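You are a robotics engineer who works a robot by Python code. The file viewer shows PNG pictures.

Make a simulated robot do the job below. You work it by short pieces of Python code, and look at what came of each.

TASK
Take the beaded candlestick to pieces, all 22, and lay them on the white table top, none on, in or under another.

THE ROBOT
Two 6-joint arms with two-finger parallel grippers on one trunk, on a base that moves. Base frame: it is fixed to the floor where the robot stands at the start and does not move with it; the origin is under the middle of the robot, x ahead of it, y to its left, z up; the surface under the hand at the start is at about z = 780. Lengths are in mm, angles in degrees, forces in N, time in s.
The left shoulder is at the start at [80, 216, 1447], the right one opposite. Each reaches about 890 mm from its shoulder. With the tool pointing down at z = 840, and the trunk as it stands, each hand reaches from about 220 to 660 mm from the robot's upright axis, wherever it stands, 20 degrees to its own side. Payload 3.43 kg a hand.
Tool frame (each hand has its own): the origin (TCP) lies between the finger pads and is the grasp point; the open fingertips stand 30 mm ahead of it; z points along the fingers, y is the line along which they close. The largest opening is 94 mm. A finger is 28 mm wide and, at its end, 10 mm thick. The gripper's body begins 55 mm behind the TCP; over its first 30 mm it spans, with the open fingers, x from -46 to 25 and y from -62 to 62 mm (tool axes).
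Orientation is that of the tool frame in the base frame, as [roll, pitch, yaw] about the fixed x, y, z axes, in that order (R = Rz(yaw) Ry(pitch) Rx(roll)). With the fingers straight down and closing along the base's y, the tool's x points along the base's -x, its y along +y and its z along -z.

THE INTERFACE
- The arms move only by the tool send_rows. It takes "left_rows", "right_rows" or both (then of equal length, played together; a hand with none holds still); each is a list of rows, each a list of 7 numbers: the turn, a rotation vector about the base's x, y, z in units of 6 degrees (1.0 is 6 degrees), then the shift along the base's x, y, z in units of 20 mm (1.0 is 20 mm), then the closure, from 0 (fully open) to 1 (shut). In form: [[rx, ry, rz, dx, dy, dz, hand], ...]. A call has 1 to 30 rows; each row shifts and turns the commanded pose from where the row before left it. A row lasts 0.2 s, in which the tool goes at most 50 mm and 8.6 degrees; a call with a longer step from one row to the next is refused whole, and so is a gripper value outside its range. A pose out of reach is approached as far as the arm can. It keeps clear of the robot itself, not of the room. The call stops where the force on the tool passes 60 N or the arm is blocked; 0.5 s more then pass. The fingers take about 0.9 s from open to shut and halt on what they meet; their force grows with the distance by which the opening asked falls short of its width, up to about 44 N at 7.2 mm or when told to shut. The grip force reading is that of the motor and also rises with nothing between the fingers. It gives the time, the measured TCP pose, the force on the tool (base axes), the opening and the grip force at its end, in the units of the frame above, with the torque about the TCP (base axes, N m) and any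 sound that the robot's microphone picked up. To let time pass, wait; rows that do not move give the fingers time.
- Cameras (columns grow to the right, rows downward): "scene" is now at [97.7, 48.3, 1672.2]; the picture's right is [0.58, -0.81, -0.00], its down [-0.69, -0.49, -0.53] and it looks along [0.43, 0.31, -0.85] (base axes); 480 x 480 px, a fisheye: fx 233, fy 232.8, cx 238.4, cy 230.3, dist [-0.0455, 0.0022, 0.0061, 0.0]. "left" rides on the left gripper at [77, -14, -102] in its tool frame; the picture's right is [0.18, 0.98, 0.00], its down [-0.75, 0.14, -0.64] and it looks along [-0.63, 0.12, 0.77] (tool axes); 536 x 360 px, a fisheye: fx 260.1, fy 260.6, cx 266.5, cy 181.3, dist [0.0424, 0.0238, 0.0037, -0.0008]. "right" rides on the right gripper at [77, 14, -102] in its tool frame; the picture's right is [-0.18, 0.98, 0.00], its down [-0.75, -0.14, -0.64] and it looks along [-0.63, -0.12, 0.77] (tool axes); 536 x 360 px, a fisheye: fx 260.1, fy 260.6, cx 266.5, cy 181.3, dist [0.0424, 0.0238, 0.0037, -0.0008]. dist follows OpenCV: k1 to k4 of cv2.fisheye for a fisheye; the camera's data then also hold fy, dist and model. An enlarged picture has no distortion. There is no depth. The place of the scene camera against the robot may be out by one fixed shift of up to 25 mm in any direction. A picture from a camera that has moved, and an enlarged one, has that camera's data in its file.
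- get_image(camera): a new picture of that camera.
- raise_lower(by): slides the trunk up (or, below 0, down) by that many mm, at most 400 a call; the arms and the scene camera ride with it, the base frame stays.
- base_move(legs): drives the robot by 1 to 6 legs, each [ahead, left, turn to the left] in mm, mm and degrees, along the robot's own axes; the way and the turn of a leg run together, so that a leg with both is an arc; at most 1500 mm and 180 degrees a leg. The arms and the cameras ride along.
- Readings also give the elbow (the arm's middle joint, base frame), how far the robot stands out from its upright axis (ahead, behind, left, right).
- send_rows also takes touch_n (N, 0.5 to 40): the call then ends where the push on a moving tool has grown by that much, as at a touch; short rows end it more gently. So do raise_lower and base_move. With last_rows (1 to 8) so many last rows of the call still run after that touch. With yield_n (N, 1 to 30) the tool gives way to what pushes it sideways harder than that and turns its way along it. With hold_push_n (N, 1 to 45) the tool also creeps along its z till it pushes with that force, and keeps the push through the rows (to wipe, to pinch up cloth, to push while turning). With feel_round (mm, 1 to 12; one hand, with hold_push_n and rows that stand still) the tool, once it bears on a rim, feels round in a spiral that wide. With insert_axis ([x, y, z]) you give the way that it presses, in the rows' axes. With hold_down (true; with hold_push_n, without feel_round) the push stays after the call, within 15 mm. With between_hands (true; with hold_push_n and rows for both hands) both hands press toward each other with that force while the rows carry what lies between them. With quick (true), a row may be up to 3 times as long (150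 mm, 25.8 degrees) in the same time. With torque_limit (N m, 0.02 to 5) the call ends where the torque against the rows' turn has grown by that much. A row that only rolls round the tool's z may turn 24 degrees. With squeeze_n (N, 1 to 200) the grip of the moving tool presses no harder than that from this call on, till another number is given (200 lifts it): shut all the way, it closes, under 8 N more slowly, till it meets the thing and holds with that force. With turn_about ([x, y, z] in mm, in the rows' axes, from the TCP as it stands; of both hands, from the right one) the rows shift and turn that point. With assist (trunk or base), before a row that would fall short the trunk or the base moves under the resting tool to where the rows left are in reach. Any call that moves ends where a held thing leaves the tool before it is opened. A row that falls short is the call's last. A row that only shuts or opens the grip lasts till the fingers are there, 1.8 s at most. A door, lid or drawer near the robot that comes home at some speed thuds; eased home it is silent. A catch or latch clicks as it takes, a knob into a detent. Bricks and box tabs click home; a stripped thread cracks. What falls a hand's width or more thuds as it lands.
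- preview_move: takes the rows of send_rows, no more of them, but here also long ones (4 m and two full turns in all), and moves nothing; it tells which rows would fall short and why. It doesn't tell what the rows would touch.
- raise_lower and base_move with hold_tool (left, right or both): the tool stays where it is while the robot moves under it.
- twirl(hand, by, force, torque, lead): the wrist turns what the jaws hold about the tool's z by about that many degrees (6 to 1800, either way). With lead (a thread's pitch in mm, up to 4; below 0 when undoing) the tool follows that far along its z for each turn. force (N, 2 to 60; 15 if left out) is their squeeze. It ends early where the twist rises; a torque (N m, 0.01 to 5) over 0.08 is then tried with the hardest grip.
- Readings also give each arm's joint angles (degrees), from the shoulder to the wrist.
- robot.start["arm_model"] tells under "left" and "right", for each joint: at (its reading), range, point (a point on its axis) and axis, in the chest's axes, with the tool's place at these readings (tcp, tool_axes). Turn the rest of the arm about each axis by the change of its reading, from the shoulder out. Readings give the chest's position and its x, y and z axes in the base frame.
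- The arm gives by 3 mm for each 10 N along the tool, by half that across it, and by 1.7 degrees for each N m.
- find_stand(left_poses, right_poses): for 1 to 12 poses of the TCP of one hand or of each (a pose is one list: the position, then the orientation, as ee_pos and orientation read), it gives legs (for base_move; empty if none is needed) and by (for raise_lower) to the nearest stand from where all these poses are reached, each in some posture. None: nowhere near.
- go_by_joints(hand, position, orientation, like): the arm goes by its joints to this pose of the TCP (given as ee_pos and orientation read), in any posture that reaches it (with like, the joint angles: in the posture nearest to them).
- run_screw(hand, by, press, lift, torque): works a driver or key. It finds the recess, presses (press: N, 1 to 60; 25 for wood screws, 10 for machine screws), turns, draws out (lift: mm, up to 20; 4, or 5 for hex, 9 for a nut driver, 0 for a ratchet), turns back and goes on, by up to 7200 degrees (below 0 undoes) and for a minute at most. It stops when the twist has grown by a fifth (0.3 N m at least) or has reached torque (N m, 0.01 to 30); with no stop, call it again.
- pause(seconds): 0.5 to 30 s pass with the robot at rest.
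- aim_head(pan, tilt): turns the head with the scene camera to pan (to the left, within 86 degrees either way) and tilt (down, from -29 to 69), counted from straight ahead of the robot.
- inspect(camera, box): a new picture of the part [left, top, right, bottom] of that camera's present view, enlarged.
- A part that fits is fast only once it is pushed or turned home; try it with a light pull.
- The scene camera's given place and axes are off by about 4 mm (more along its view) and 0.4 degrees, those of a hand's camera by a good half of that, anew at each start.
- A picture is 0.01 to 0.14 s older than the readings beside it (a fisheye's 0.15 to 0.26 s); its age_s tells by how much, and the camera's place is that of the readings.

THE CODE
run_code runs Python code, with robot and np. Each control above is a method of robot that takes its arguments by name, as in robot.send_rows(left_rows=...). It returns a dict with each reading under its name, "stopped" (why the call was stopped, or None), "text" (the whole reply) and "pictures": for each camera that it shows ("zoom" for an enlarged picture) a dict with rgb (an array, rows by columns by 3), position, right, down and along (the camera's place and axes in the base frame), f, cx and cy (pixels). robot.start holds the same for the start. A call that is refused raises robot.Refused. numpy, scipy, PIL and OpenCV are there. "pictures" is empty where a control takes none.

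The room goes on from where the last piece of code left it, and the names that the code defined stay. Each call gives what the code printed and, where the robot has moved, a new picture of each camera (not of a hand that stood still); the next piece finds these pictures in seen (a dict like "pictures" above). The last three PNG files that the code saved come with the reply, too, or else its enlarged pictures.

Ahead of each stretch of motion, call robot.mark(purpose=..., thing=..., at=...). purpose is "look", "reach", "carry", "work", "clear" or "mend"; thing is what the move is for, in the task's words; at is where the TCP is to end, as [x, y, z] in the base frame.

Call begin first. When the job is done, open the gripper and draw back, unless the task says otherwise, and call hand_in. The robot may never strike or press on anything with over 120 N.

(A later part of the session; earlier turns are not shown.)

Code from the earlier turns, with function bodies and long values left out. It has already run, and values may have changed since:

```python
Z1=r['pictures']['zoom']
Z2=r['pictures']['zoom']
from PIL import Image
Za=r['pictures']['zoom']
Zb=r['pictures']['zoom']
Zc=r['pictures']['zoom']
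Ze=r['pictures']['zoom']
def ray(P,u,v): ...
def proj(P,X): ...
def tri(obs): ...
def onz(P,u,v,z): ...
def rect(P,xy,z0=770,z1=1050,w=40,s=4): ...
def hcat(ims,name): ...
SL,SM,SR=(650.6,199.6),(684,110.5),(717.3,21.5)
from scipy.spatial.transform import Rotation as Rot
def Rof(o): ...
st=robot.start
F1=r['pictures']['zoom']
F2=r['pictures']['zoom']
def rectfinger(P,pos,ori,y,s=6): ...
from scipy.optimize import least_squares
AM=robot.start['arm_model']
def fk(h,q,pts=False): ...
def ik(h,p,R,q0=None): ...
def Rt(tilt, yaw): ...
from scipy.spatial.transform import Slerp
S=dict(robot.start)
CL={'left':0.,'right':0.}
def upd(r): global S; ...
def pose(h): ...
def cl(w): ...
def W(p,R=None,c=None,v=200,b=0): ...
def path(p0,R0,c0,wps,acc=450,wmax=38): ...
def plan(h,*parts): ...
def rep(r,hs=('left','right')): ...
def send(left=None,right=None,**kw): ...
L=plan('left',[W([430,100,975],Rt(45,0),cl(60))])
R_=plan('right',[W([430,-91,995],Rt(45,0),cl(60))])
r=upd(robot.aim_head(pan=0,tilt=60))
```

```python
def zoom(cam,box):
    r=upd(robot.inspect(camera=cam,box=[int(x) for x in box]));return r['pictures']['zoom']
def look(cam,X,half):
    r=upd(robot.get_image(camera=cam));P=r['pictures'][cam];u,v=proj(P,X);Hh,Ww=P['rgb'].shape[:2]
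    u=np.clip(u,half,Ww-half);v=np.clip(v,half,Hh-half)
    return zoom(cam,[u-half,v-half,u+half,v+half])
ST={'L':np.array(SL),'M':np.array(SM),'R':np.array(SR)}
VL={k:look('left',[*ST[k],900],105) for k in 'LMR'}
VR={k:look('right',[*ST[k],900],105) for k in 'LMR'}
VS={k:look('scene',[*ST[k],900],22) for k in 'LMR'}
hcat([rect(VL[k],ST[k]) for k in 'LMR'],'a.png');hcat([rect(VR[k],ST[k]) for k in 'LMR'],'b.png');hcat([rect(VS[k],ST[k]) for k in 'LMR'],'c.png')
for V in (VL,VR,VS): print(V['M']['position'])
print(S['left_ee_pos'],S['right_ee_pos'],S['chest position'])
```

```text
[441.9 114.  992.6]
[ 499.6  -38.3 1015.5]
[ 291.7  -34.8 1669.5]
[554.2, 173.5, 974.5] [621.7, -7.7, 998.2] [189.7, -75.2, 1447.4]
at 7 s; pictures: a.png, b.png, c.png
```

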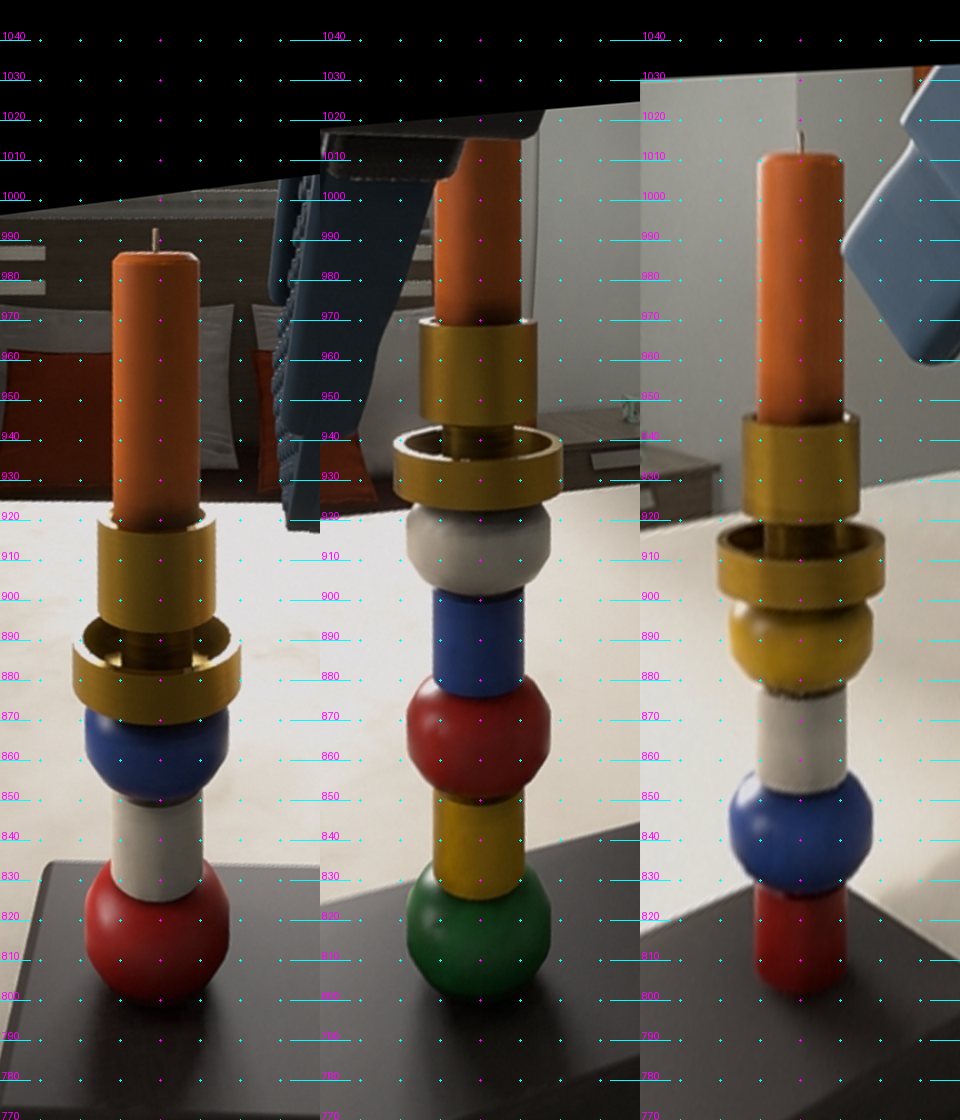

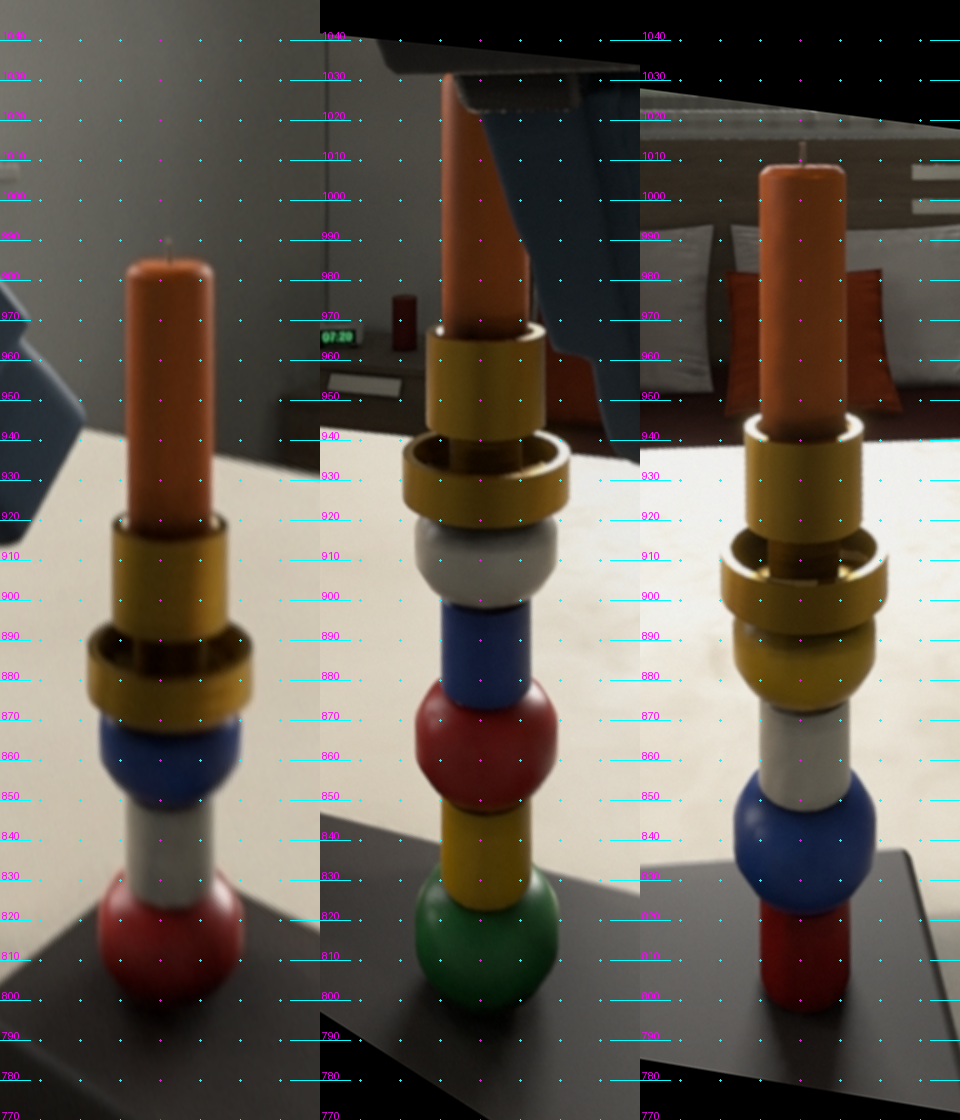

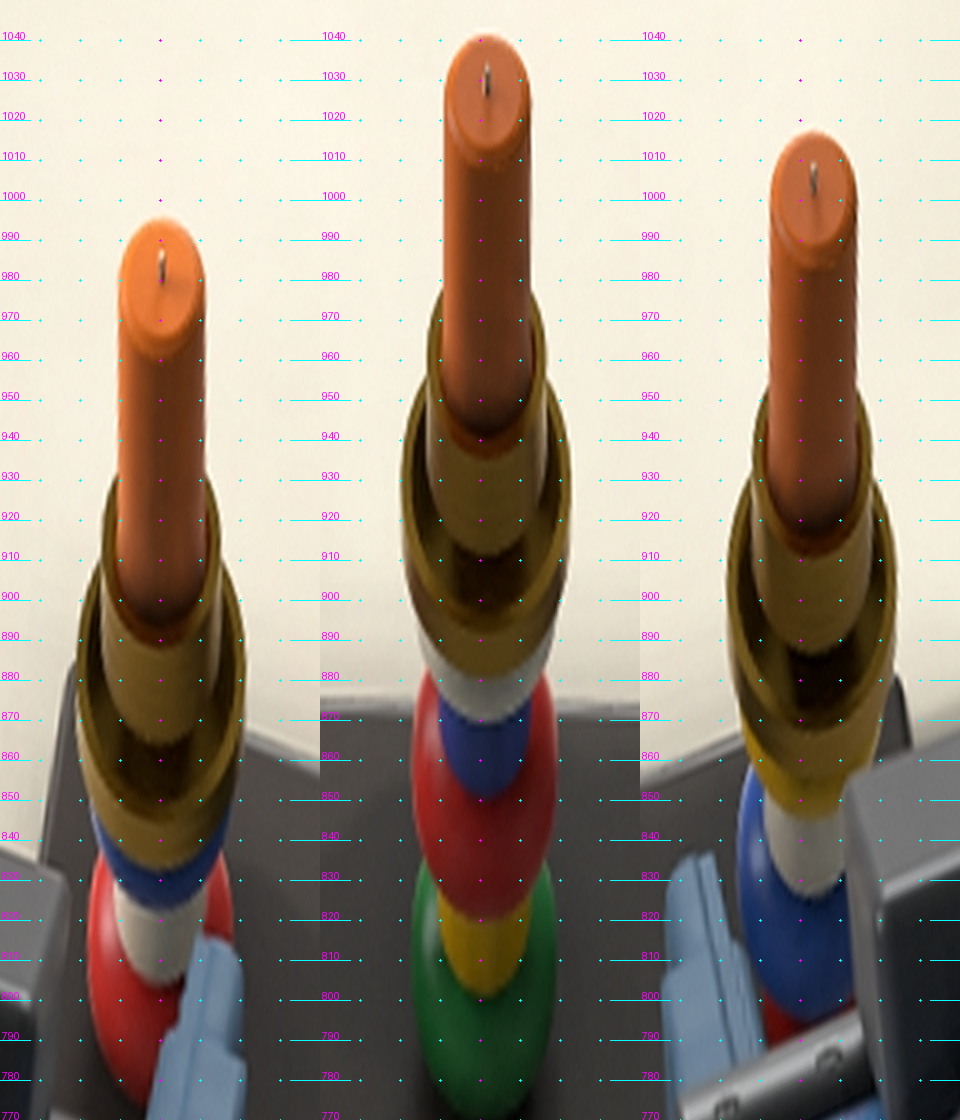

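```python
G1=zoom('left',[180,80,360,260]);G2=zoom('right',[175,80,355,260])
pl,pr=pose('left'),pose('right')
ol,orr=S['left_orientation'],S['right_orientation']
def gam(P,g=.55): return Image.fromarray((255*(P['rgb']/255.)**g).astype(np.uint8))
hcat([gam(G1),gam(G2)],'a.png')
def tips(P,pR,w):
    return {(x,y):proj(P,pR[0]+pR[1]@np.array([x,y*w/2,30.])).round(1).tolist() for x in(14,-14) for y in (-1,1)}
print(tips(G1,pl,60.1));print(tips(G2,pr,59.9))
G3=look('left',pr[0],40);G4=look('right',pl[0],40)
hcat([gam(G3),gam(G4)],'b.png')
print(tips(G3,pr,59.9));print(tips(G4,pl,60.1))
```

```text
{(14, -1): [123.7, 98.3], (14, 1): [419.1, 150.1], (-14, -1): [115.0, 217.8], (-14, 1): [379.0, 258.7]}
{(14, -1): [112.8, 150.8], (14, 1): [410.2, 98.9], (-14, -1): [152.9, 260.3], (-14, 1): [418.4, 219.5]}
{(14, -1): [-416.2, 8.9], (14, 1): [107.5, 89.8], (-14, -1): [-223.3, 194.2], (-14, 1): [222.8, 254.9]}
{(14, -1): [266.9, 146.5], (14, 1): [683.7, 66.1], (-14, -1): [182.6, 311.2], (-14, 1): [540.5, 250.1]}
at 7 s; pictures: a.png, b.png
```

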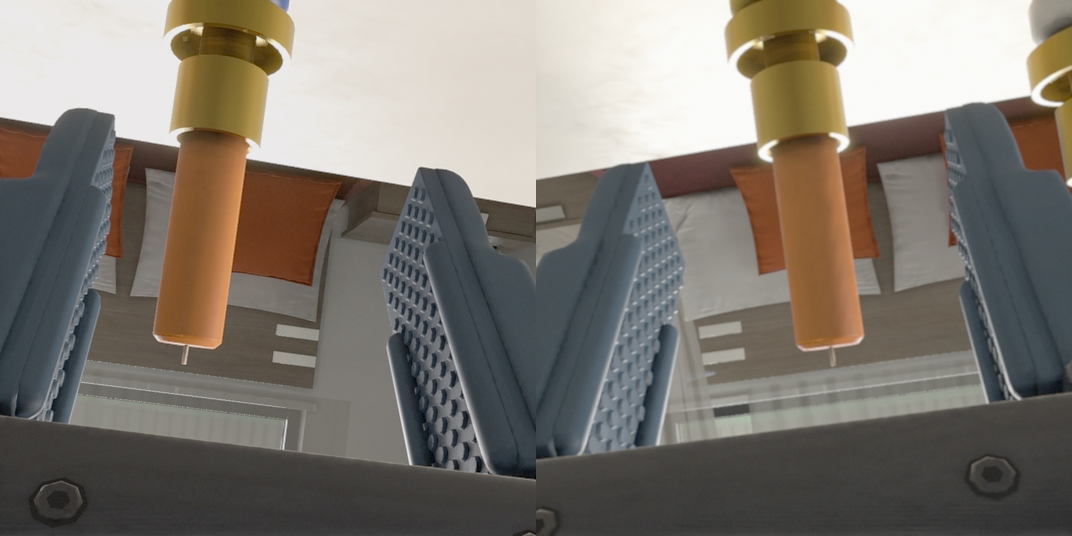

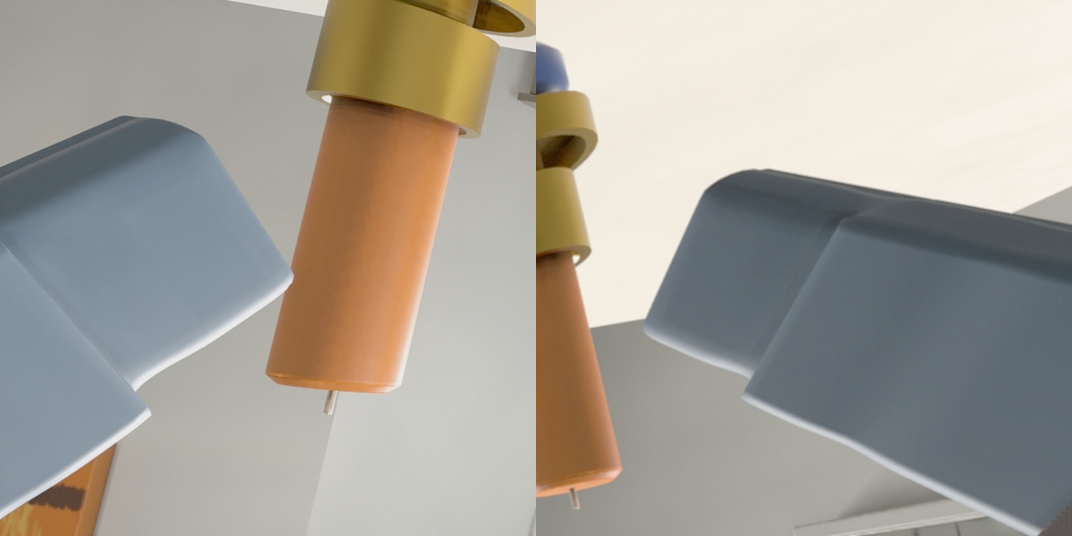

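```python
def r2p(P,xy,x,y,z1=1050,w=40,s=4):
    xy=np.array(xy,float);d=xy-P['position'][:2];d/=np.linalg.norm(d);t=np.array([d[1],-d[0]])
    return proj(P,[*(xy+(x/s-w)*t),z1-y/s])
def corr(P,c):
    B=np.array([P['right'],P['down'],P['along']]).T;Q=dict(P);Q['position']=P['position']+B@c[:3]
    B2=B@Rot.from_rotvec(np.radians(c[3:])).as_matrix();Q['right'],Q['down'],Q['along']=B2.T;return Q
OB=[]
def ob(cam,P,k,f,x,y): OB.append((cam,P,k,f,r2p(P,ST[k],x,y)))
for a in [('L','w',155.5,229),('L',0,157,930),('M',2,158.5,735),('M',0,158.5,929),('R','w',160.5,131),('R',1,161,829)]: ob('left',VL[a[0]],*a)
for a in [('L','w',168,237),('L',0,171,937),('M',2,166,741),('M',0,167,934),('R','w',162.5,142),('R',1,165,838)]: ob('right',VR[a[0]],*a)
for a in [('L','w',162,251),('M','w',167,63),('R','w',173,163),('M',2,164,757),('M',0,164,955)]: ob('scene',VS[a[0]],*a)
for a in [('M','w',165,61),('M',2,165,750),('M',0,166,945)]: ob('right',Z1,*a)
ob('right',Zc,'L',0,165,948);ob('left',Z2,'R','w',153,136);ob('left',Ze,'R',1,150,823)
for P,a in [(Za,('L','w',162,249)),(Za,('L',0,158,932)),(Zb,('M','w',168,58)),(Zb,('M',2,164,752)),(Zb,('M',0,162,953)),(Zb,('R','w',173,155)),(Zb,('R',1,167,857))]: ob('scene',P,*a)
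p0l=(np.array(st['left_ee_pos']),Rof(st['left_orientation']));p0r=(np.array(st['right_ee_pos']),Rof(st['right_orientation']))
FO=[('left',G1,pl,60.1,1,1,(420,168)),('left',G1,pl,60.1,-1,1,(383,278)),('left',G1,pl,60.1,1,-1,(114,115)),('right',G2,pr,59.9,1,-1,(113,163)),('right',G2,pr,59.9,-1,-1,(147,272)),('right',G2,pr,59.9,1,1,(410,111)),
('left',F1,p0l,93.9,1,1,(173,118)),('left',F1,p0l,93.9,-1,1,(128,218)),('right',F2,p0r,94.1,1,-1,(376,113)),('right',F2,p0r,94.1,-1,-1,(418,212)),('left',G3,pr,59.9,1,1,(124,117))]
NB={'L':3,'M':5,'R':4};SG={'L':1,'M':0,'R':-1}
def unpack(x):
    C={'left':x[0:6],'right':x[6:12],'scene':x[12:18]};m=x[18:20];a=np.radians(x[20]);sp=x[21]
    T={k:m+SG[k]*sp*np.array([-np.sin(a),np.cos(a)]) for k in 'LMR'};return C,T,x[22],x[23],x[24],x[25:28]
def res(x):
    C,T,zb,hb,hw,fg=unpack(x);o=[]
    for cam,P,k,f,uv in OB:
        X=np.r_[T[k],zb+hb*NB[k]+hw if f=='w' else zb+hb*(f+.5)];p,d=ray(corr(P,C[cam]),*uv);o+=list(np.cross(X-p,d)/(.6 if cam!='scene' else 1.))
    for cam,P,pR,w,sx,sy,uv in FO:
        X=pR[0]+pR[1]@np.array([sx*fg[0],sy*(w/2+fg[1]),fg[2]]);p,d=ray(corr(P,C[cam]),*uv);o+=list(np.cross(X-p,d)/.5)
    for k,s_ in (('left',[1.5,1.5,2,.25,.25,.25]),('right',[1.5,1.5,2,.25,.25,.25]),('scene',[8,8,8,.4,.4,.4])): o+=list(C[k]/s_)
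    return np.array(o)
x0=np.r_[np.zeros(18),684,110.5,20.5,95,803,24,115,14,0,30]
sol=least_squares(res,x0);CC,T,zb,hb,hw,fg=unpack(sol.x)
np.set_printoptions(suppress=True,precision=2,linewidth=160)
print(CC,T,sol.x[20:],np.sqrt(np.mean(sol.fun**2)),np.abs(sol.fun).max());print(np.sqrt(np.diag(np.linalg.inv(sol.jac.T@sol.jac))))
hcat([rect(corr(VL['L'],CC['left']),T['L']),rect(corr(VL['M'],CC['left']),T['M']),rect(corr(VR['M'],CC['right']),T['M']),rect(corr(VR['R'],CC['right']),T['R'])],'a.png')
```

```text
{'left': array([ 0.45, -3.05,  0.32,  0.27, -0.11,  0.15]), 'right': array([ 0.46, -1.59, -2.77,  0.09, -0.06,  0.2 ]), 'scene': array([-4.6 , -4.15,  1.24, -0.27,  0.22, -0.11])} {'L': array([649.92, 199.99]), 'M': array([682.91, 110.39]), 'R': array([715.9 ,  20.79])} [ 20.21  95.48 802.16  24.07 114.24  13.96   1.33  29.9 ] 0.6562591684192688 2.0642578092804253
[0.46 0.67 0.69 0.13 0.13 0.08 0.52 0.65 0.68 0.14 0.14 0.09 2.65 2.82 2.23 0.18 0.17 0.11 0.59 0.38 0.19 0.29 0.68 0.22 0.71 0.19 0.23 0.85]
at 7 s; pictures: a.png
```

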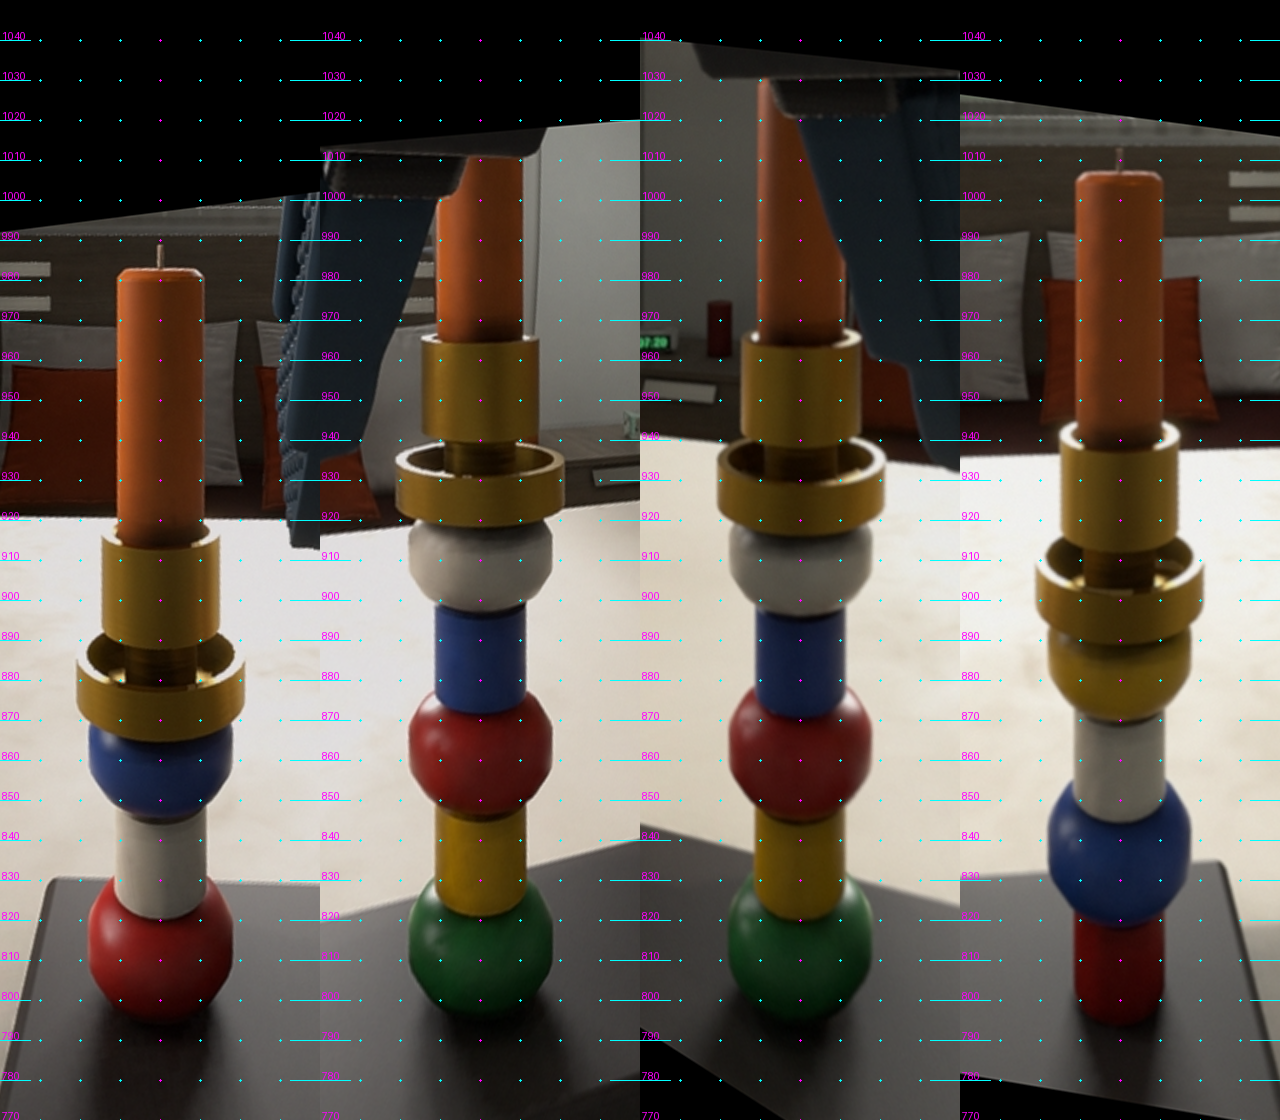

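```python
YAW=20.2;O=T['M'].copy();U=np.array([np.cos(np.radians(YAW)),np.sin(np.radians(YAW)),0]);Vv=np.array([-U[1],U[0],0]);Zu=np.array([0,0,1.])
def tb(u,v,z): return np.r_[O,0]+u*U+v*Vv+z*Zu
def uv(p): d=np.array(p,float)-np.r_[O,0];return np.array([d@U,d@Vv,d[2]]).round(1)
R45=Rt(45,YAW);R0=Rt(0,YAW);ZB=802.2;TOP={k:ZB+24.05*NB[k] for k in 'LMR'}
gl=np.r_[T['L'],TOP['L']+85];gr=np.r_[T['R'],TOP['R']+85]
robot.mark(purpose='reach',thing='outer candles',at=gl.tolist())
send(plan('left',[W(gl,R45,cl(42),v=130)],('wait',1),('grip',1,1)),plan('right',[W(gr,R45,cl(42),v=130)],('wait',1),('grip',1,1)),squeeze_n=14)
print(gl,gr)
robot.mark(purpose='work',thing='outer candles',at=(gl+8*Zu).tolist())
rows=[[0,0,0,0,0,.08,1]]*5
r=send(rows,rows,touch_n=3)
```

```text
t 10.9 stopped None
  left [651.5, 199.0, 960.8] [179.9, 44.7, -159.9] F [0.0, 1.5, 0.0] T [0.0, -0.02, 0.0] w 25.0 g 11.3
  right [718.8, 23.7, 982.5] [-179.8, 44.8, -159.4] F [-0.5, 0.1, 1.2] T [0.0, 0.02, -0.02] w 24.9 g 11.4
  ! left_mean force: [-0.05, -0.09, -0.08]
  ! right_mean force: [-0.26, 0.13, 0.41]
[649.92 199.99 959.35] [715.9   20.79 983.4 ]
t 12.3 stopped None
  left [652.0, 200.2, 967.5] [180.0, 44.7, -159.9] F [0.3, 0.2, 0.0] T [-0.05, -0.01, -0.03] w 25.0 g 11.8
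  right [717.8, 21.3, 990.8] [-179.8, 44.8, -159.4] F [-0.9, -0.1, -0.6] T [0.0, -0.01, 0.0] w 24.9 g 12.1
at 12 s; pictures: scene, right, left
```

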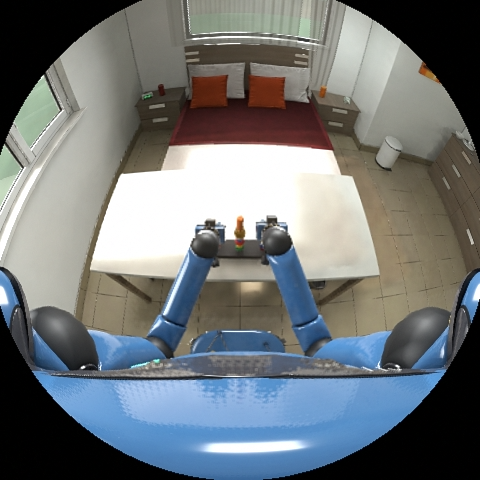

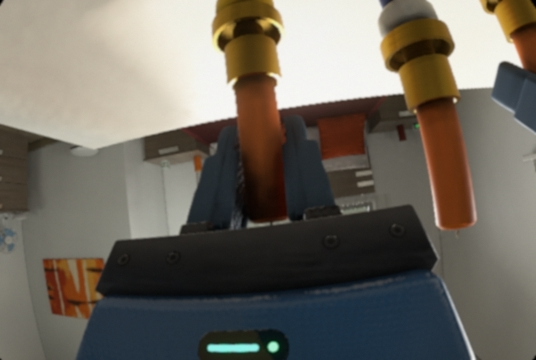

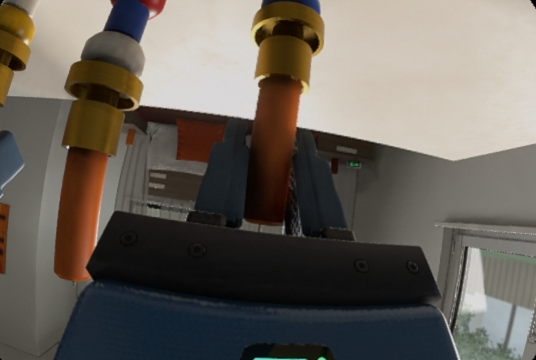

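```python
def lookc(cam,X,half): return corr(look(cam,X,half),CC[cam])
a=lookc('left',[*T['L'],930],120);b=lookc('right',[*T['R'],950],120);c=lookc('left',[*T['M'],950],130);d=lookc('right',[*T['M'],950],130)
hcat([rect(a,T['L'],850),rect(c,T['M'],850),rect(d,T['M'],850),rect(b,T['R'],850)],'a.png')
print(r['text']);print(S['left_ee_pos'],S['right_ee_pos'],S['chest position'],S['chest axes'])
```

```text
time_s: 12.3
left_ee_pos: [652.0, 200.2, 967.5]
left_orientation: [180.0, 44.7, -159.9]
left_wrist_force: [0.3, 0.2, 0.0]
left_ft_torque: [-0.05, -0.01, -0.03]
left_gripper_width: 25.0
left_gripper_force: 11.8
left_joint angles: [-22.0, -4.1, 0.0, 106.2, -17.0, -60.4, 23.9]
left_elbow: [196.6, 154.5, 1081.6]
right_ee_pos: [717.8, 21.3, 990.8]
right_orientation: [-179.8, 44.8, -159.4]
right_wrist_force: [-0.9, -0.1, -0.6]
right_ft_torque: [0.0, -0.01, 0.0]
right_gripper_width: 24.9
right_gripper_force: 12.1
right_joint angles: [-21.1, -4.3, 0.0, 110.5, -16.9, -64.6, 23.1]
right_elbow: [349.4, -238.8, 1081.7]
left joints allow a turn about the tool's z of: [190.0, -140.0]
right joints allow a turn about the tool's z of: [140.0, -190.0]
trunk travel left (down, up): [-778.0, 62.0]
robot x, y, heading: [190.2, -72.5, 21.1]
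stands out: [561.0, 380.0, 351.0, 368.0]
chest position: [189.9, -75.2, 1447.4]
chest axes: [[0.9335, 0.3586, -0.0002], [-0.3586, 0.9335, 0.0001], [0.0002, 0.0, 1.0]]
head pan, tilt: [0.1, 59.9]
[652.0, 200.2, 967.5] [717.8, 21.3, 990.8] [189.9, -75.2, 1447.4] [[0.9335, 0.3586, -0.0002], [-0.3586, 0.9335, 0.0001], [0.0002, 0.0, 1.0]]
at 12 s; pictures: a.png
```

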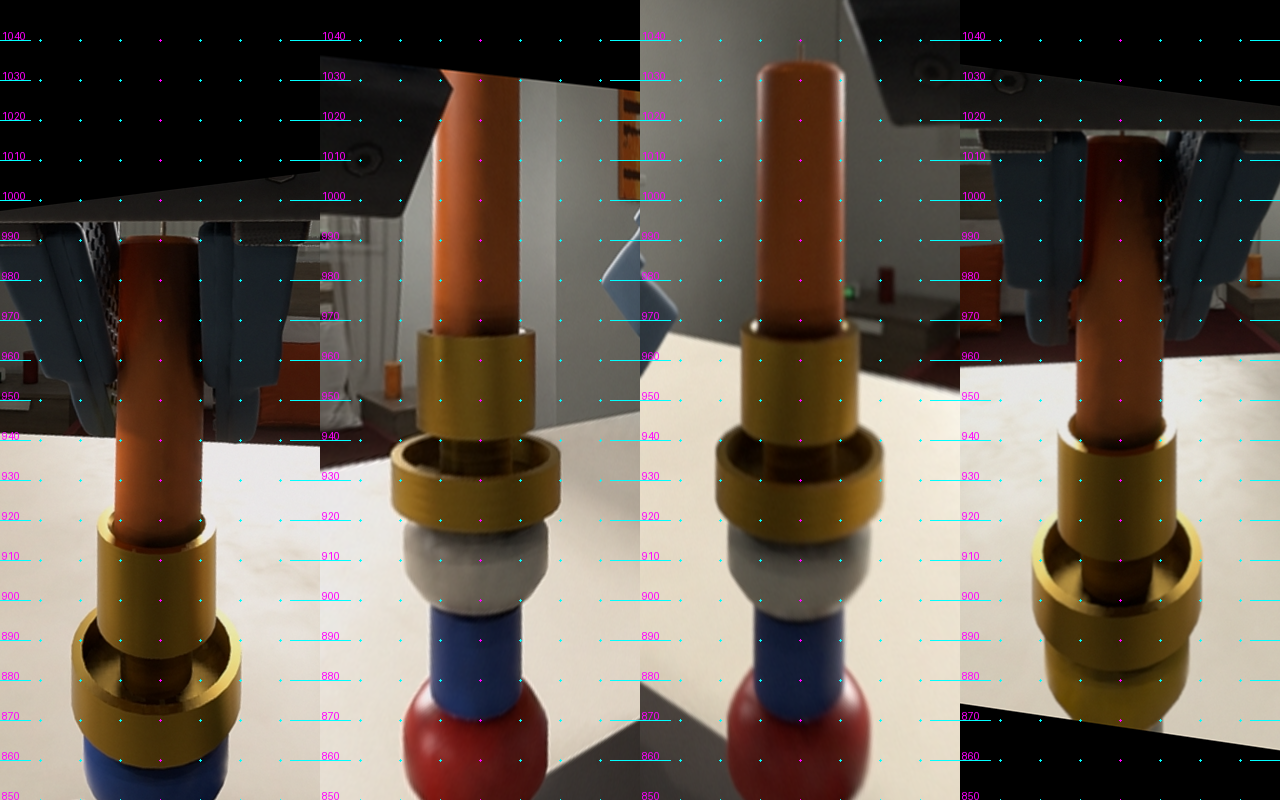

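```python
EST={'left':(np.array([651.8,199.7,967.9]),R45.copy()),'right':(np.array([718.1,22.0,990.8]),Rot.from_rotvec(Rot.from_matrix(pose('right')[1]@R45.T).as_rotvec()*.6).as_matrix()@R45)}
def pose(h): return EST[h][0].copy(),EST[h][1].copy()
def meas(h): return np.array(S[h+'_ee_pos'],float),Rof(S[h+'_orientation'])
def fuse(h,p,R,g=.35):
    pm,Rm=meas(h);e=pm-p;er=Rot.from_matrix(Rm@R.T).as_rotvec()
    if np.linalg.norm(e)>5: g=1
    EST[h]=(p+g*e,Rot.from_rotvec(g*er).as_matrix()@R);return e,np.degrees(er)
def send(left=None,right=None,**kw):
    n=max(len(left or []),len(right or []));a={}
    for h,x in (('left',left),('right',right)):
        if x: a[h+'_rows']=x+[[0,0,0,0,0,0,x[-1][6]]]*(n-len(x))
    r=upd(robot.send_rows(**a,**kw));print('t',r['time_s'],'rows',n,'stopped',r['stopped'])
    for k,rows in a.items():
        h=k[:-5];p,R=pose(h);CL[h]=rows[-1][6]
        for w in rows: p=p+20*np.array(w[3:6]);R=Rot.from_rotvec(np.radians(6*np.array(w[:3]))).as_matrix()@R
        e,er=fuse(h,p,R,1 if r['stopped'] else .35)
        print(' ',h,'uvz',uv(S[h+'_ee_pos']),'err',e.round(1),er.round(1),'F',S[h+'_wrist_force'],'T',S[h+'_ft_torque'],'w',S[h+'_gripper_width'],'g',S[h+'_gripper_force'])
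    for l in r['text'].split('\n'):
        if any(k in l.lower() for k in ('sound','heard','short','mean','thud','click','touch')): print('  !',l)
    return r
def out(h,u,v,z,up,R=None):
    p,_=pose(h);return [W(p+up*Zu,v=110,b=14),W(tb(u,v,z+55),R,v=230,b=45),W(tb(u,v,z),v=140)]
robot.mark(purpose='carry',thing='outer candles',at=tb(135,300,846).tolist())
r=send(plan('left',out('left',135,300,855,42,R45)),plan('right',out('right',135,-300,855,42,R45)))
a=lookc('left',tb(135,300,830),100);b=lookc('right',tb(135,-300,830),100)
hcat([rect(a,tb(135,300,0)[:2],760,900),rect(b,tb(135,-300,0)[:2],760,900)],'a.png')
c=lookc('scene',tb(0,0,900),32);Image.fromarray(c['rgb']).save('b.png')
```

```text
t 15.1 rows 12 stopped None
  left uvz [134.1 299.9 854.6] err [-0.8 -0.5 -0.4] [ 0.1  0.1 -0.2] F [0.0, 1.2, -0.2] T [-0.02, -0.02, 0.01] w 25.0 g 10.6
  right uvz [ 133.5 -298.8  857. ] err [-1.8  0.6  2. ] [ 0.  -0.3 -0.2] F [0.7, 0.7, -0.3] T [-0.01, 0.0, -0.04] w 24.9 g 11.6
at 15 s; pictures: scene, right, left, a.png, b.png
```

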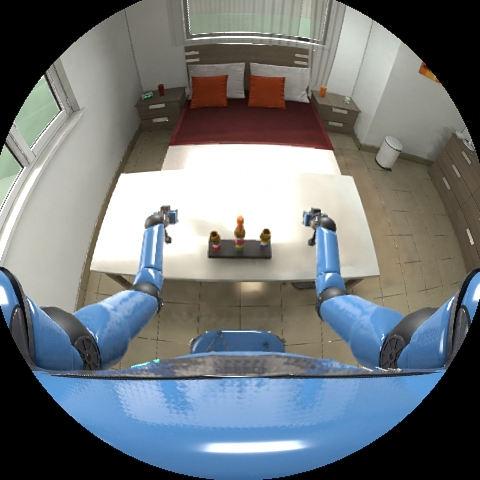

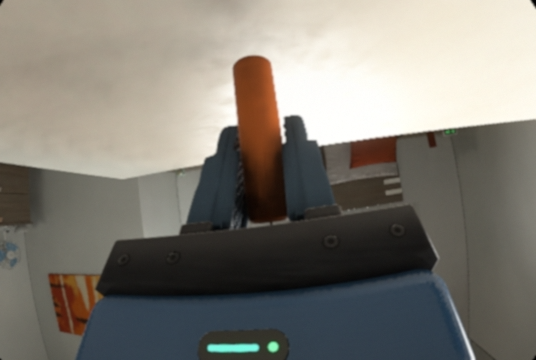

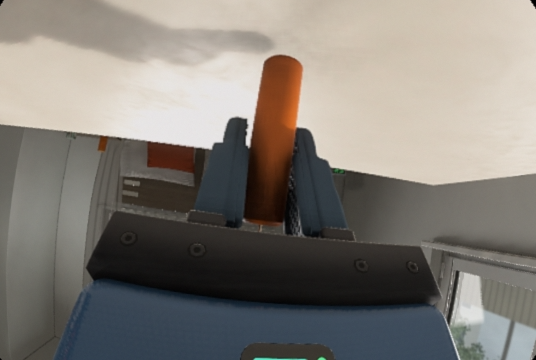

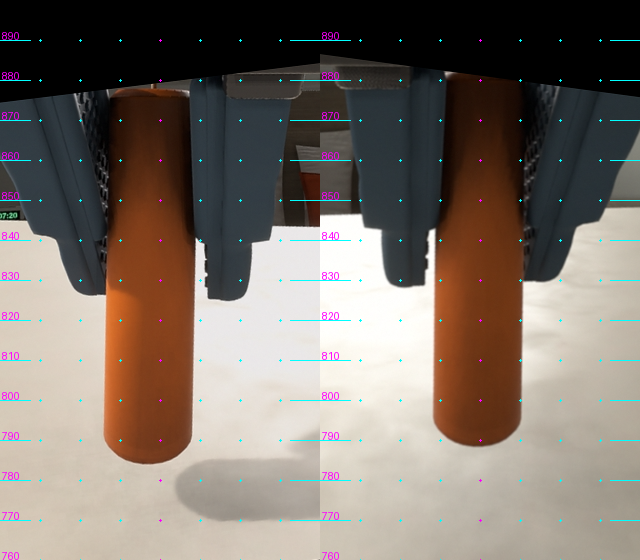

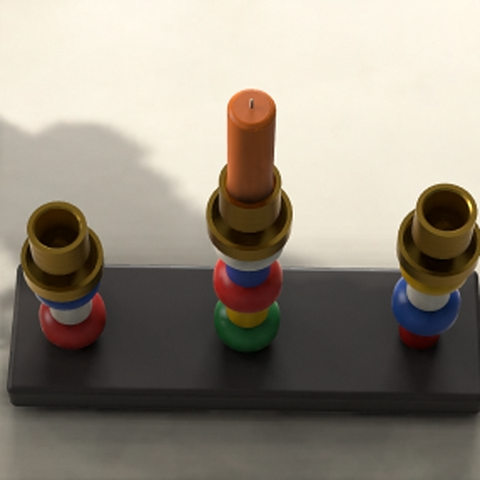

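```python
rows=[[0,0,0,0,0,-.2,1]]*2+[[0,0,0,0,0,-.06,1]]*8
r=send(rows,rows,touch_n=2);print(r['text'][:600])
a=lookc('left',tb(135,300,800),60);b=lookc('right',tb(135,-300,800),60)
hcat([rect(a,tb(135,300,0)[:2],760,840,s=6),rect(b,tb(135,-300,0)[:2],760,840,s=6)],'a.png')
```

```text
t 17.3 rows 10 stopped stopped in row 8 (left hand): the force on the tool changed by as much as was asked; the commanded pose now lies on the row's line, as far along as the tool got
  left uvz [134.7 299.2 841.2] err [ 0.3 -0.7  3.9] [ 0.   0.2 -0. ] F [1.1, -0.2, 1.1] T [0.01, -0.06, -0.01] w 25.0 g 11.4
  right uvz [ 133.2 -299.6  841.9] err [-1.2 -0.5  3.8] [ 0.  -0.2 -0.1] F [-0.5, 0.5, -0.3] T [0.02, 0.02, 0.02] w 24.9 g 11.6
time_s: 17.3
left_ee_pos: [706.0, 437.7, 841.2]
left_orientation: [179.8, 44.8, -160.0]
left_wrist_force: [1.1, -0.2, 1.1]
left_ft_torque: [0.01, -0.06, -0.01]
left_gripper_width: 25.0
left_gripper_force: 11.4
left_joint angles: [10.2, 19.7, 0.0, 52.7, 16.0, -29.1, -22.0]
left_elbow: [319.5, 237.9, 1116.4]
right_ee_pos: [911.4, -124.8, 841.9]
right_orientation: [-179.9, 45.3, -159.9]
right_wrist_force: [-0.5, 0.5, -0.3]
right_ft_torque: [0.02, 0.02, 0.02]
right_gripper_width: 24.9
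right_gripper_force: 11.6
right_joint angles: [11.5, 17.9, 0.0, 55.4, 15.2, -29.5, -20.8]
right_elbow: [486.0, -22
at 17 s; pictures: scene, right, left, a.png
```

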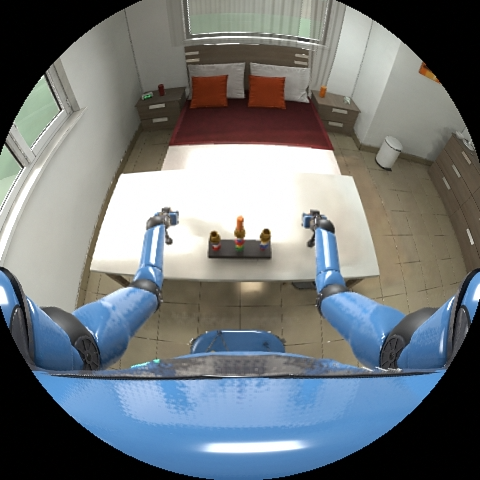

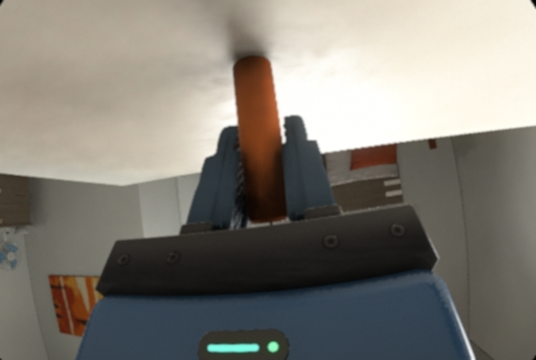

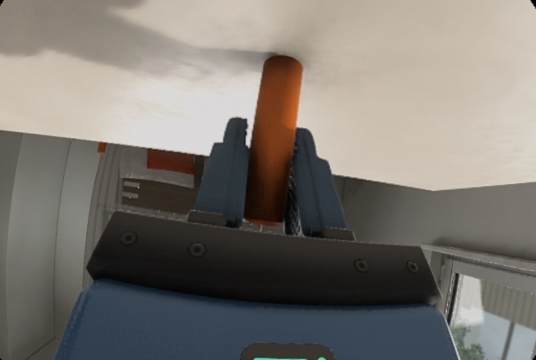

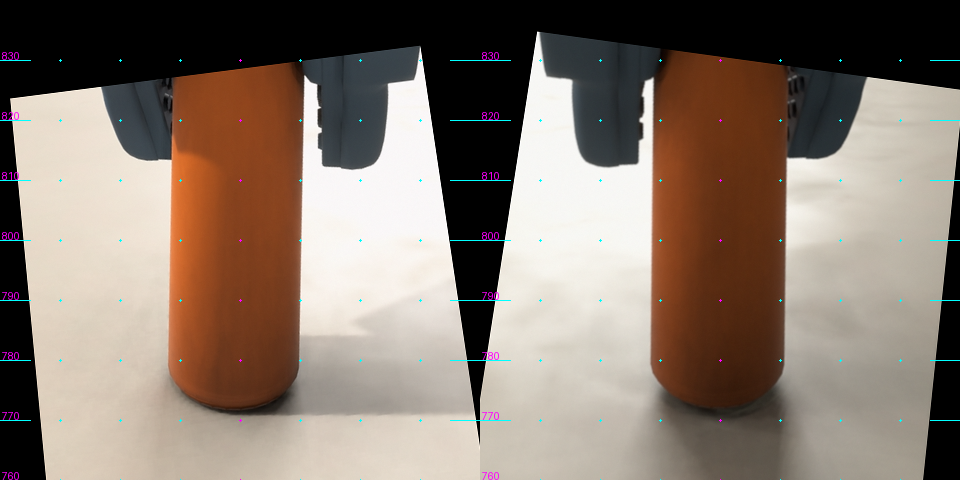

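```python
ZT=779.0
def box(x,y,z,d=5):
    g=[np.linspace(a,b,max(2,int(abs(b-a)/d)+1)) for a,b in (x,y,z)];X=np.stack(np.meshgrid(*g,indexing='ij'),-1)
    m=np.zeros(X.shape[:3],bool);m[[0,-1]]=1;m[:,[0,-1]]=1;m[:,:,[0,-1]]=1;return X[m]
def handpts(h,w):
    cy=-14 if h=='left' else 14
    P=[box((-46,25),(-62,62),(-85,-55)),box((-50,40),(-58,58),(-200,-85),10),box((55,108),(cy-24,cy+24),(-135,-86),8)]
    for s in(-1,1): P+=[box((-14,14),(s*w/2,s*(w/2+12)),(2,30),4),box((-17,17),(s*(w/2-1),s*(w/2+24)),(-55,4))]
    return np.vstack(P)
OBJ={'candleL':(tb(135,299.5,0),11,ZT,ZT+92),'candleR':(tb(134,-299.5,0),11,ZT,ZT+92),'candleM':(np.r_[T['M'],0],11,945,1037)}
for k in 'LMR': OBJ['stem'+k]=(np.r_[T[k],0],21,ZB,TOP[k]+12);OBJ['cup'+k]=(np.r_[T[k],0],15,TOP[k]+12,TOP[k]+43.5)
def traj(h,rows,sub=4):
    p,R=pose(h);c=CL[h];o=[]
    for w in rows:
        for i in range(sub):
            p=p+20*np.array(w[3:6])/sub;R=Rot.from_rotvec(np.radians(6*np.array(w[:3])/sub)).as_matrix()@R;o.append((p,R,c+(w[6]-c)*(i+1)/sub))
        c=w[6]
    return o
def check(h,rows,wmin=22,skip=()):
    best={}
    for i,(p,R,c) in enumerate(traj(h,rows)):
        X=handpts(h,max(94*(1-c),wmin))@R.T+p
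        D={k:np.hypot(np.maximum(np.hypot(*(X[:,:2]-o[0][:2]).T)-o[1],0),np.maximum(np.maximum(o[2]-X[:,2],X[:,2]-o[3]),0)).min() for k,o in OBJ.items() if k not in skip}
        D['table']=X[:,2].min()-ZT;a=(X-np.r_[O,0]);D['base']=np.linalg.norm(np.maximum(np.stack([abs(a@U)-43,abs(a@Vv)-131,X[:,2]-ZB],1),0),axis=1).min()
        for k,d in D.items():
            if d<best.get(k,(1e9,))[0]: best[k]=(round(float(d),1),i//4)
    print(h,len(rows),'rows; near:',{k:v for k,v in best.items() if v[0]<25})
def check2(L,R_):
    from scipy.spatial import cKDTree
    a,b=traj('left',L,2),traj('right',R_,2);n=max(len(a),len(b));m=1e9
    for i in range(n):
        (p,R,c),(q,Q,d)=a[min(i,len(a)-1)],b[min(i,len(b)-1)]
        if np.linalg.norm(p-q)<330: m=min(m,cKDTree(handpts('left',50)@R.T+p).query(handpts('right',50)@Q.T+q)[0].min())
    print('hands apart',round(m,1))
gm=np.r_[T['M'],TOP['M']+85]
L=plan('left',('grip',cl(46),1),[W(tb(70,298,945),v=200,b=45),W(tb(-90,5,1012),v=230,b=60),W(gm,v=120)],('wait',1),('grip',1,1))
R_=plan('right',('grip',cl(46),1),[W(tb(75,-298,925),v=160,b=40),W(tb(0,-185,1005),R0,cl(52),v=120)])
check('left',L);check('right',R_);check2(L,R_)
```

```text
left 18 rows; near: {'candleL': (0.0, 0), 'candleM': (0.0, 17), 'cupM': (10.3, 17)}
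right 13 rows; near: {'candleR': (0.0, 0)}
hands apart 60.8
at 17 s; pictures: none, as the robot has not moved
```

```python
robot.mark(purpose='clear',thing='outer candles',at=S['left_ee_pos'])
send(L[:1],R_[:1])
robot.mark(purpose='reach',thing='middle candle',at=gm.tolist())
r=send(L[1:],R_[1:])
a=lookc('left',[*T['M'],980],110);b=lookc('right',[*T['M'],960],80)
hcat([rect(a,T['M'],880),rect(b,T['M'],880)],'a.png')
```

```text
t 18.1 rows 1 stopped None
  left uvz [134.1 299.1 841.3] err [-0.5 -0.3  0.1] [ 0.  0. -0.] F [1.2, 0.4, -1.3] T [0.04, 0.01, 0.0] w 46.0 g 0.1
  right uvz [ 132.7 -299.6  842.1] err [-0.5 -0.2  0.2] [ 0.   0.3 -0.1] F [0.6, -0.4, -0.1] T [0.0, 0.0, 0.03] w 45.9 g 0.0
  ! left_mean force: [-0.02, -0.11, 0.19]
  ! right_mean force: [-0.19, -0.27, 0.41]
t 23.6 rows 17 stopped None
  left uvz [   0.9   -0.1 1005.6] err [ 1.1  0.3 -1.9] [ 0.  0. -0.] F [-0.1, -0.6, 0.9] T [0.0, 0.0, 0.0] w 24.6 g 12.6
  right uvz [  -0.3 -185.7 1005.2] err [ 0.1 -0.7  0.1] [-0.2  0.   0. ] F [0.3, 0.8, 0.7] T [0.03, -0.03, -0.01] w 50.9 g 0.1
  ! left_mean force: [0.04, 0.06, 0.26]
  ! right_mean force: [-0.1, -0.02, -0.07]
at 24 s; pictures: scene, right, left, a.png
```

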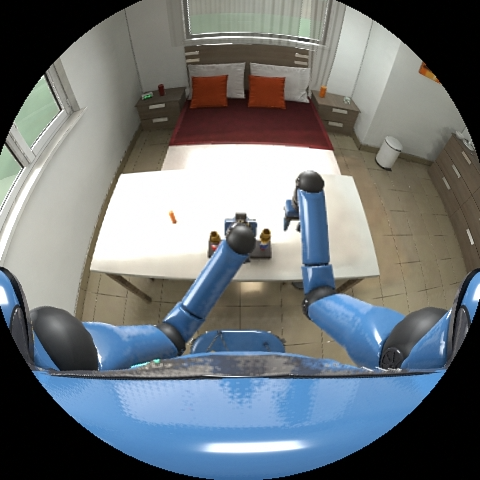

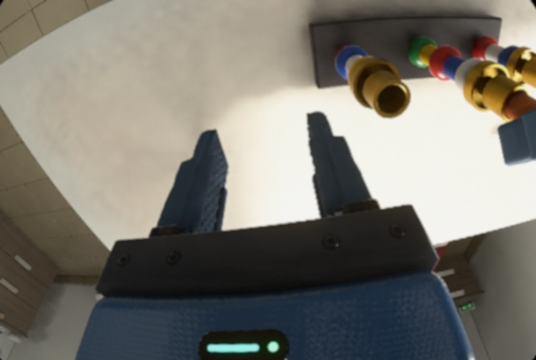

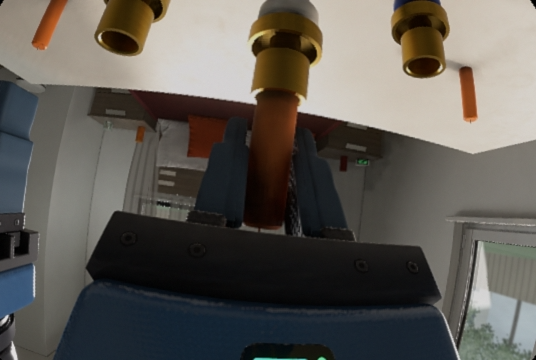

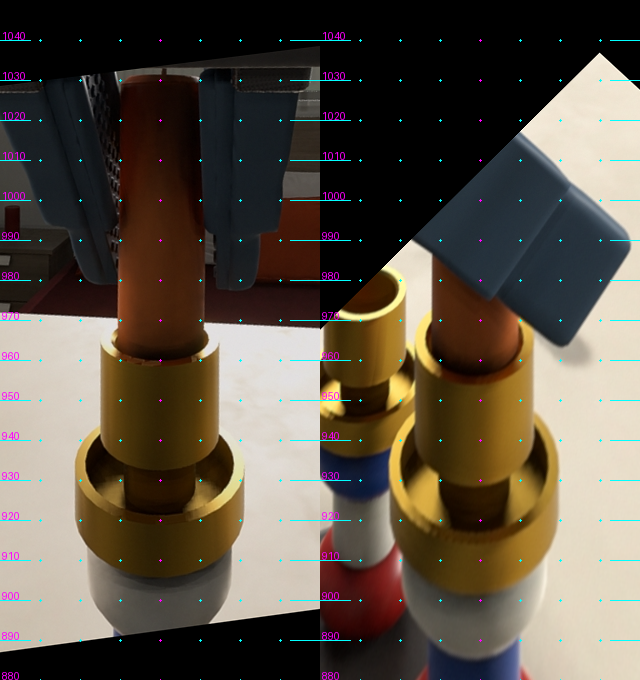

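```python
del OBJ['candleM']
p,_=pose('left');zc=p[2]-166.6
L=plan('left',[W(p+50*Zu,v=90,b=16),W(tb(70,130,1030),v=230,b=60),W(tb(135,215,zc+70),v=230,b=45),W(tb(135,215,zc+8),v=140),W(tb(135,215,zc),v=30)])
gc=np.r_[T['R'],TOP['R']+51]
R_=plan('right',('wait',7),[W(gc+48*Zu,R0,v=130,b=24),W(gc,v=70)])
check('left',L);check('right',R_);check2(L,R_);print(zc)
robot.mark(purpose='carry',thing='middle candle',at=tb(135,215,zc).tolist())
r=send(L,R_)
a=lookc('left',tb(135,215,800),60);b=lookc('right',[*T['R'],925],60)
hcat([rect(a,tb(135,215,0)[:2],760,840,s=6),rect(b,T['R'],860,970,s=6)],'a.png')
```

```text
left 15 rows; near: {'cupM': (12.1, 0)}
right 15 rows; near: {'stemR': (10.3, 14), 'cupR': (10.6, 14)}
hands apart 60.9
840.22525
t 27.1 rows 15 stopped None
  left uvz [134.8 216.1 839.6] err [-0.6  0.9 -0.6] [ 0.  0. -0.] F [1.2, -0.2, -0.2] T [0.02, -0.01, 0.01] w 24.6 g 12.1
  right uvz [  0.3 -97.2 949.2] err [ 0.8 -1.5 -0.2] [ 0.1  0.5 -0.1] F [-1.2, -1.7, -0.2] T [0.02, 0.03, 0.01] w 50.9 g 0.1
at 27 s; pictures: scene, right, left, a.png
```

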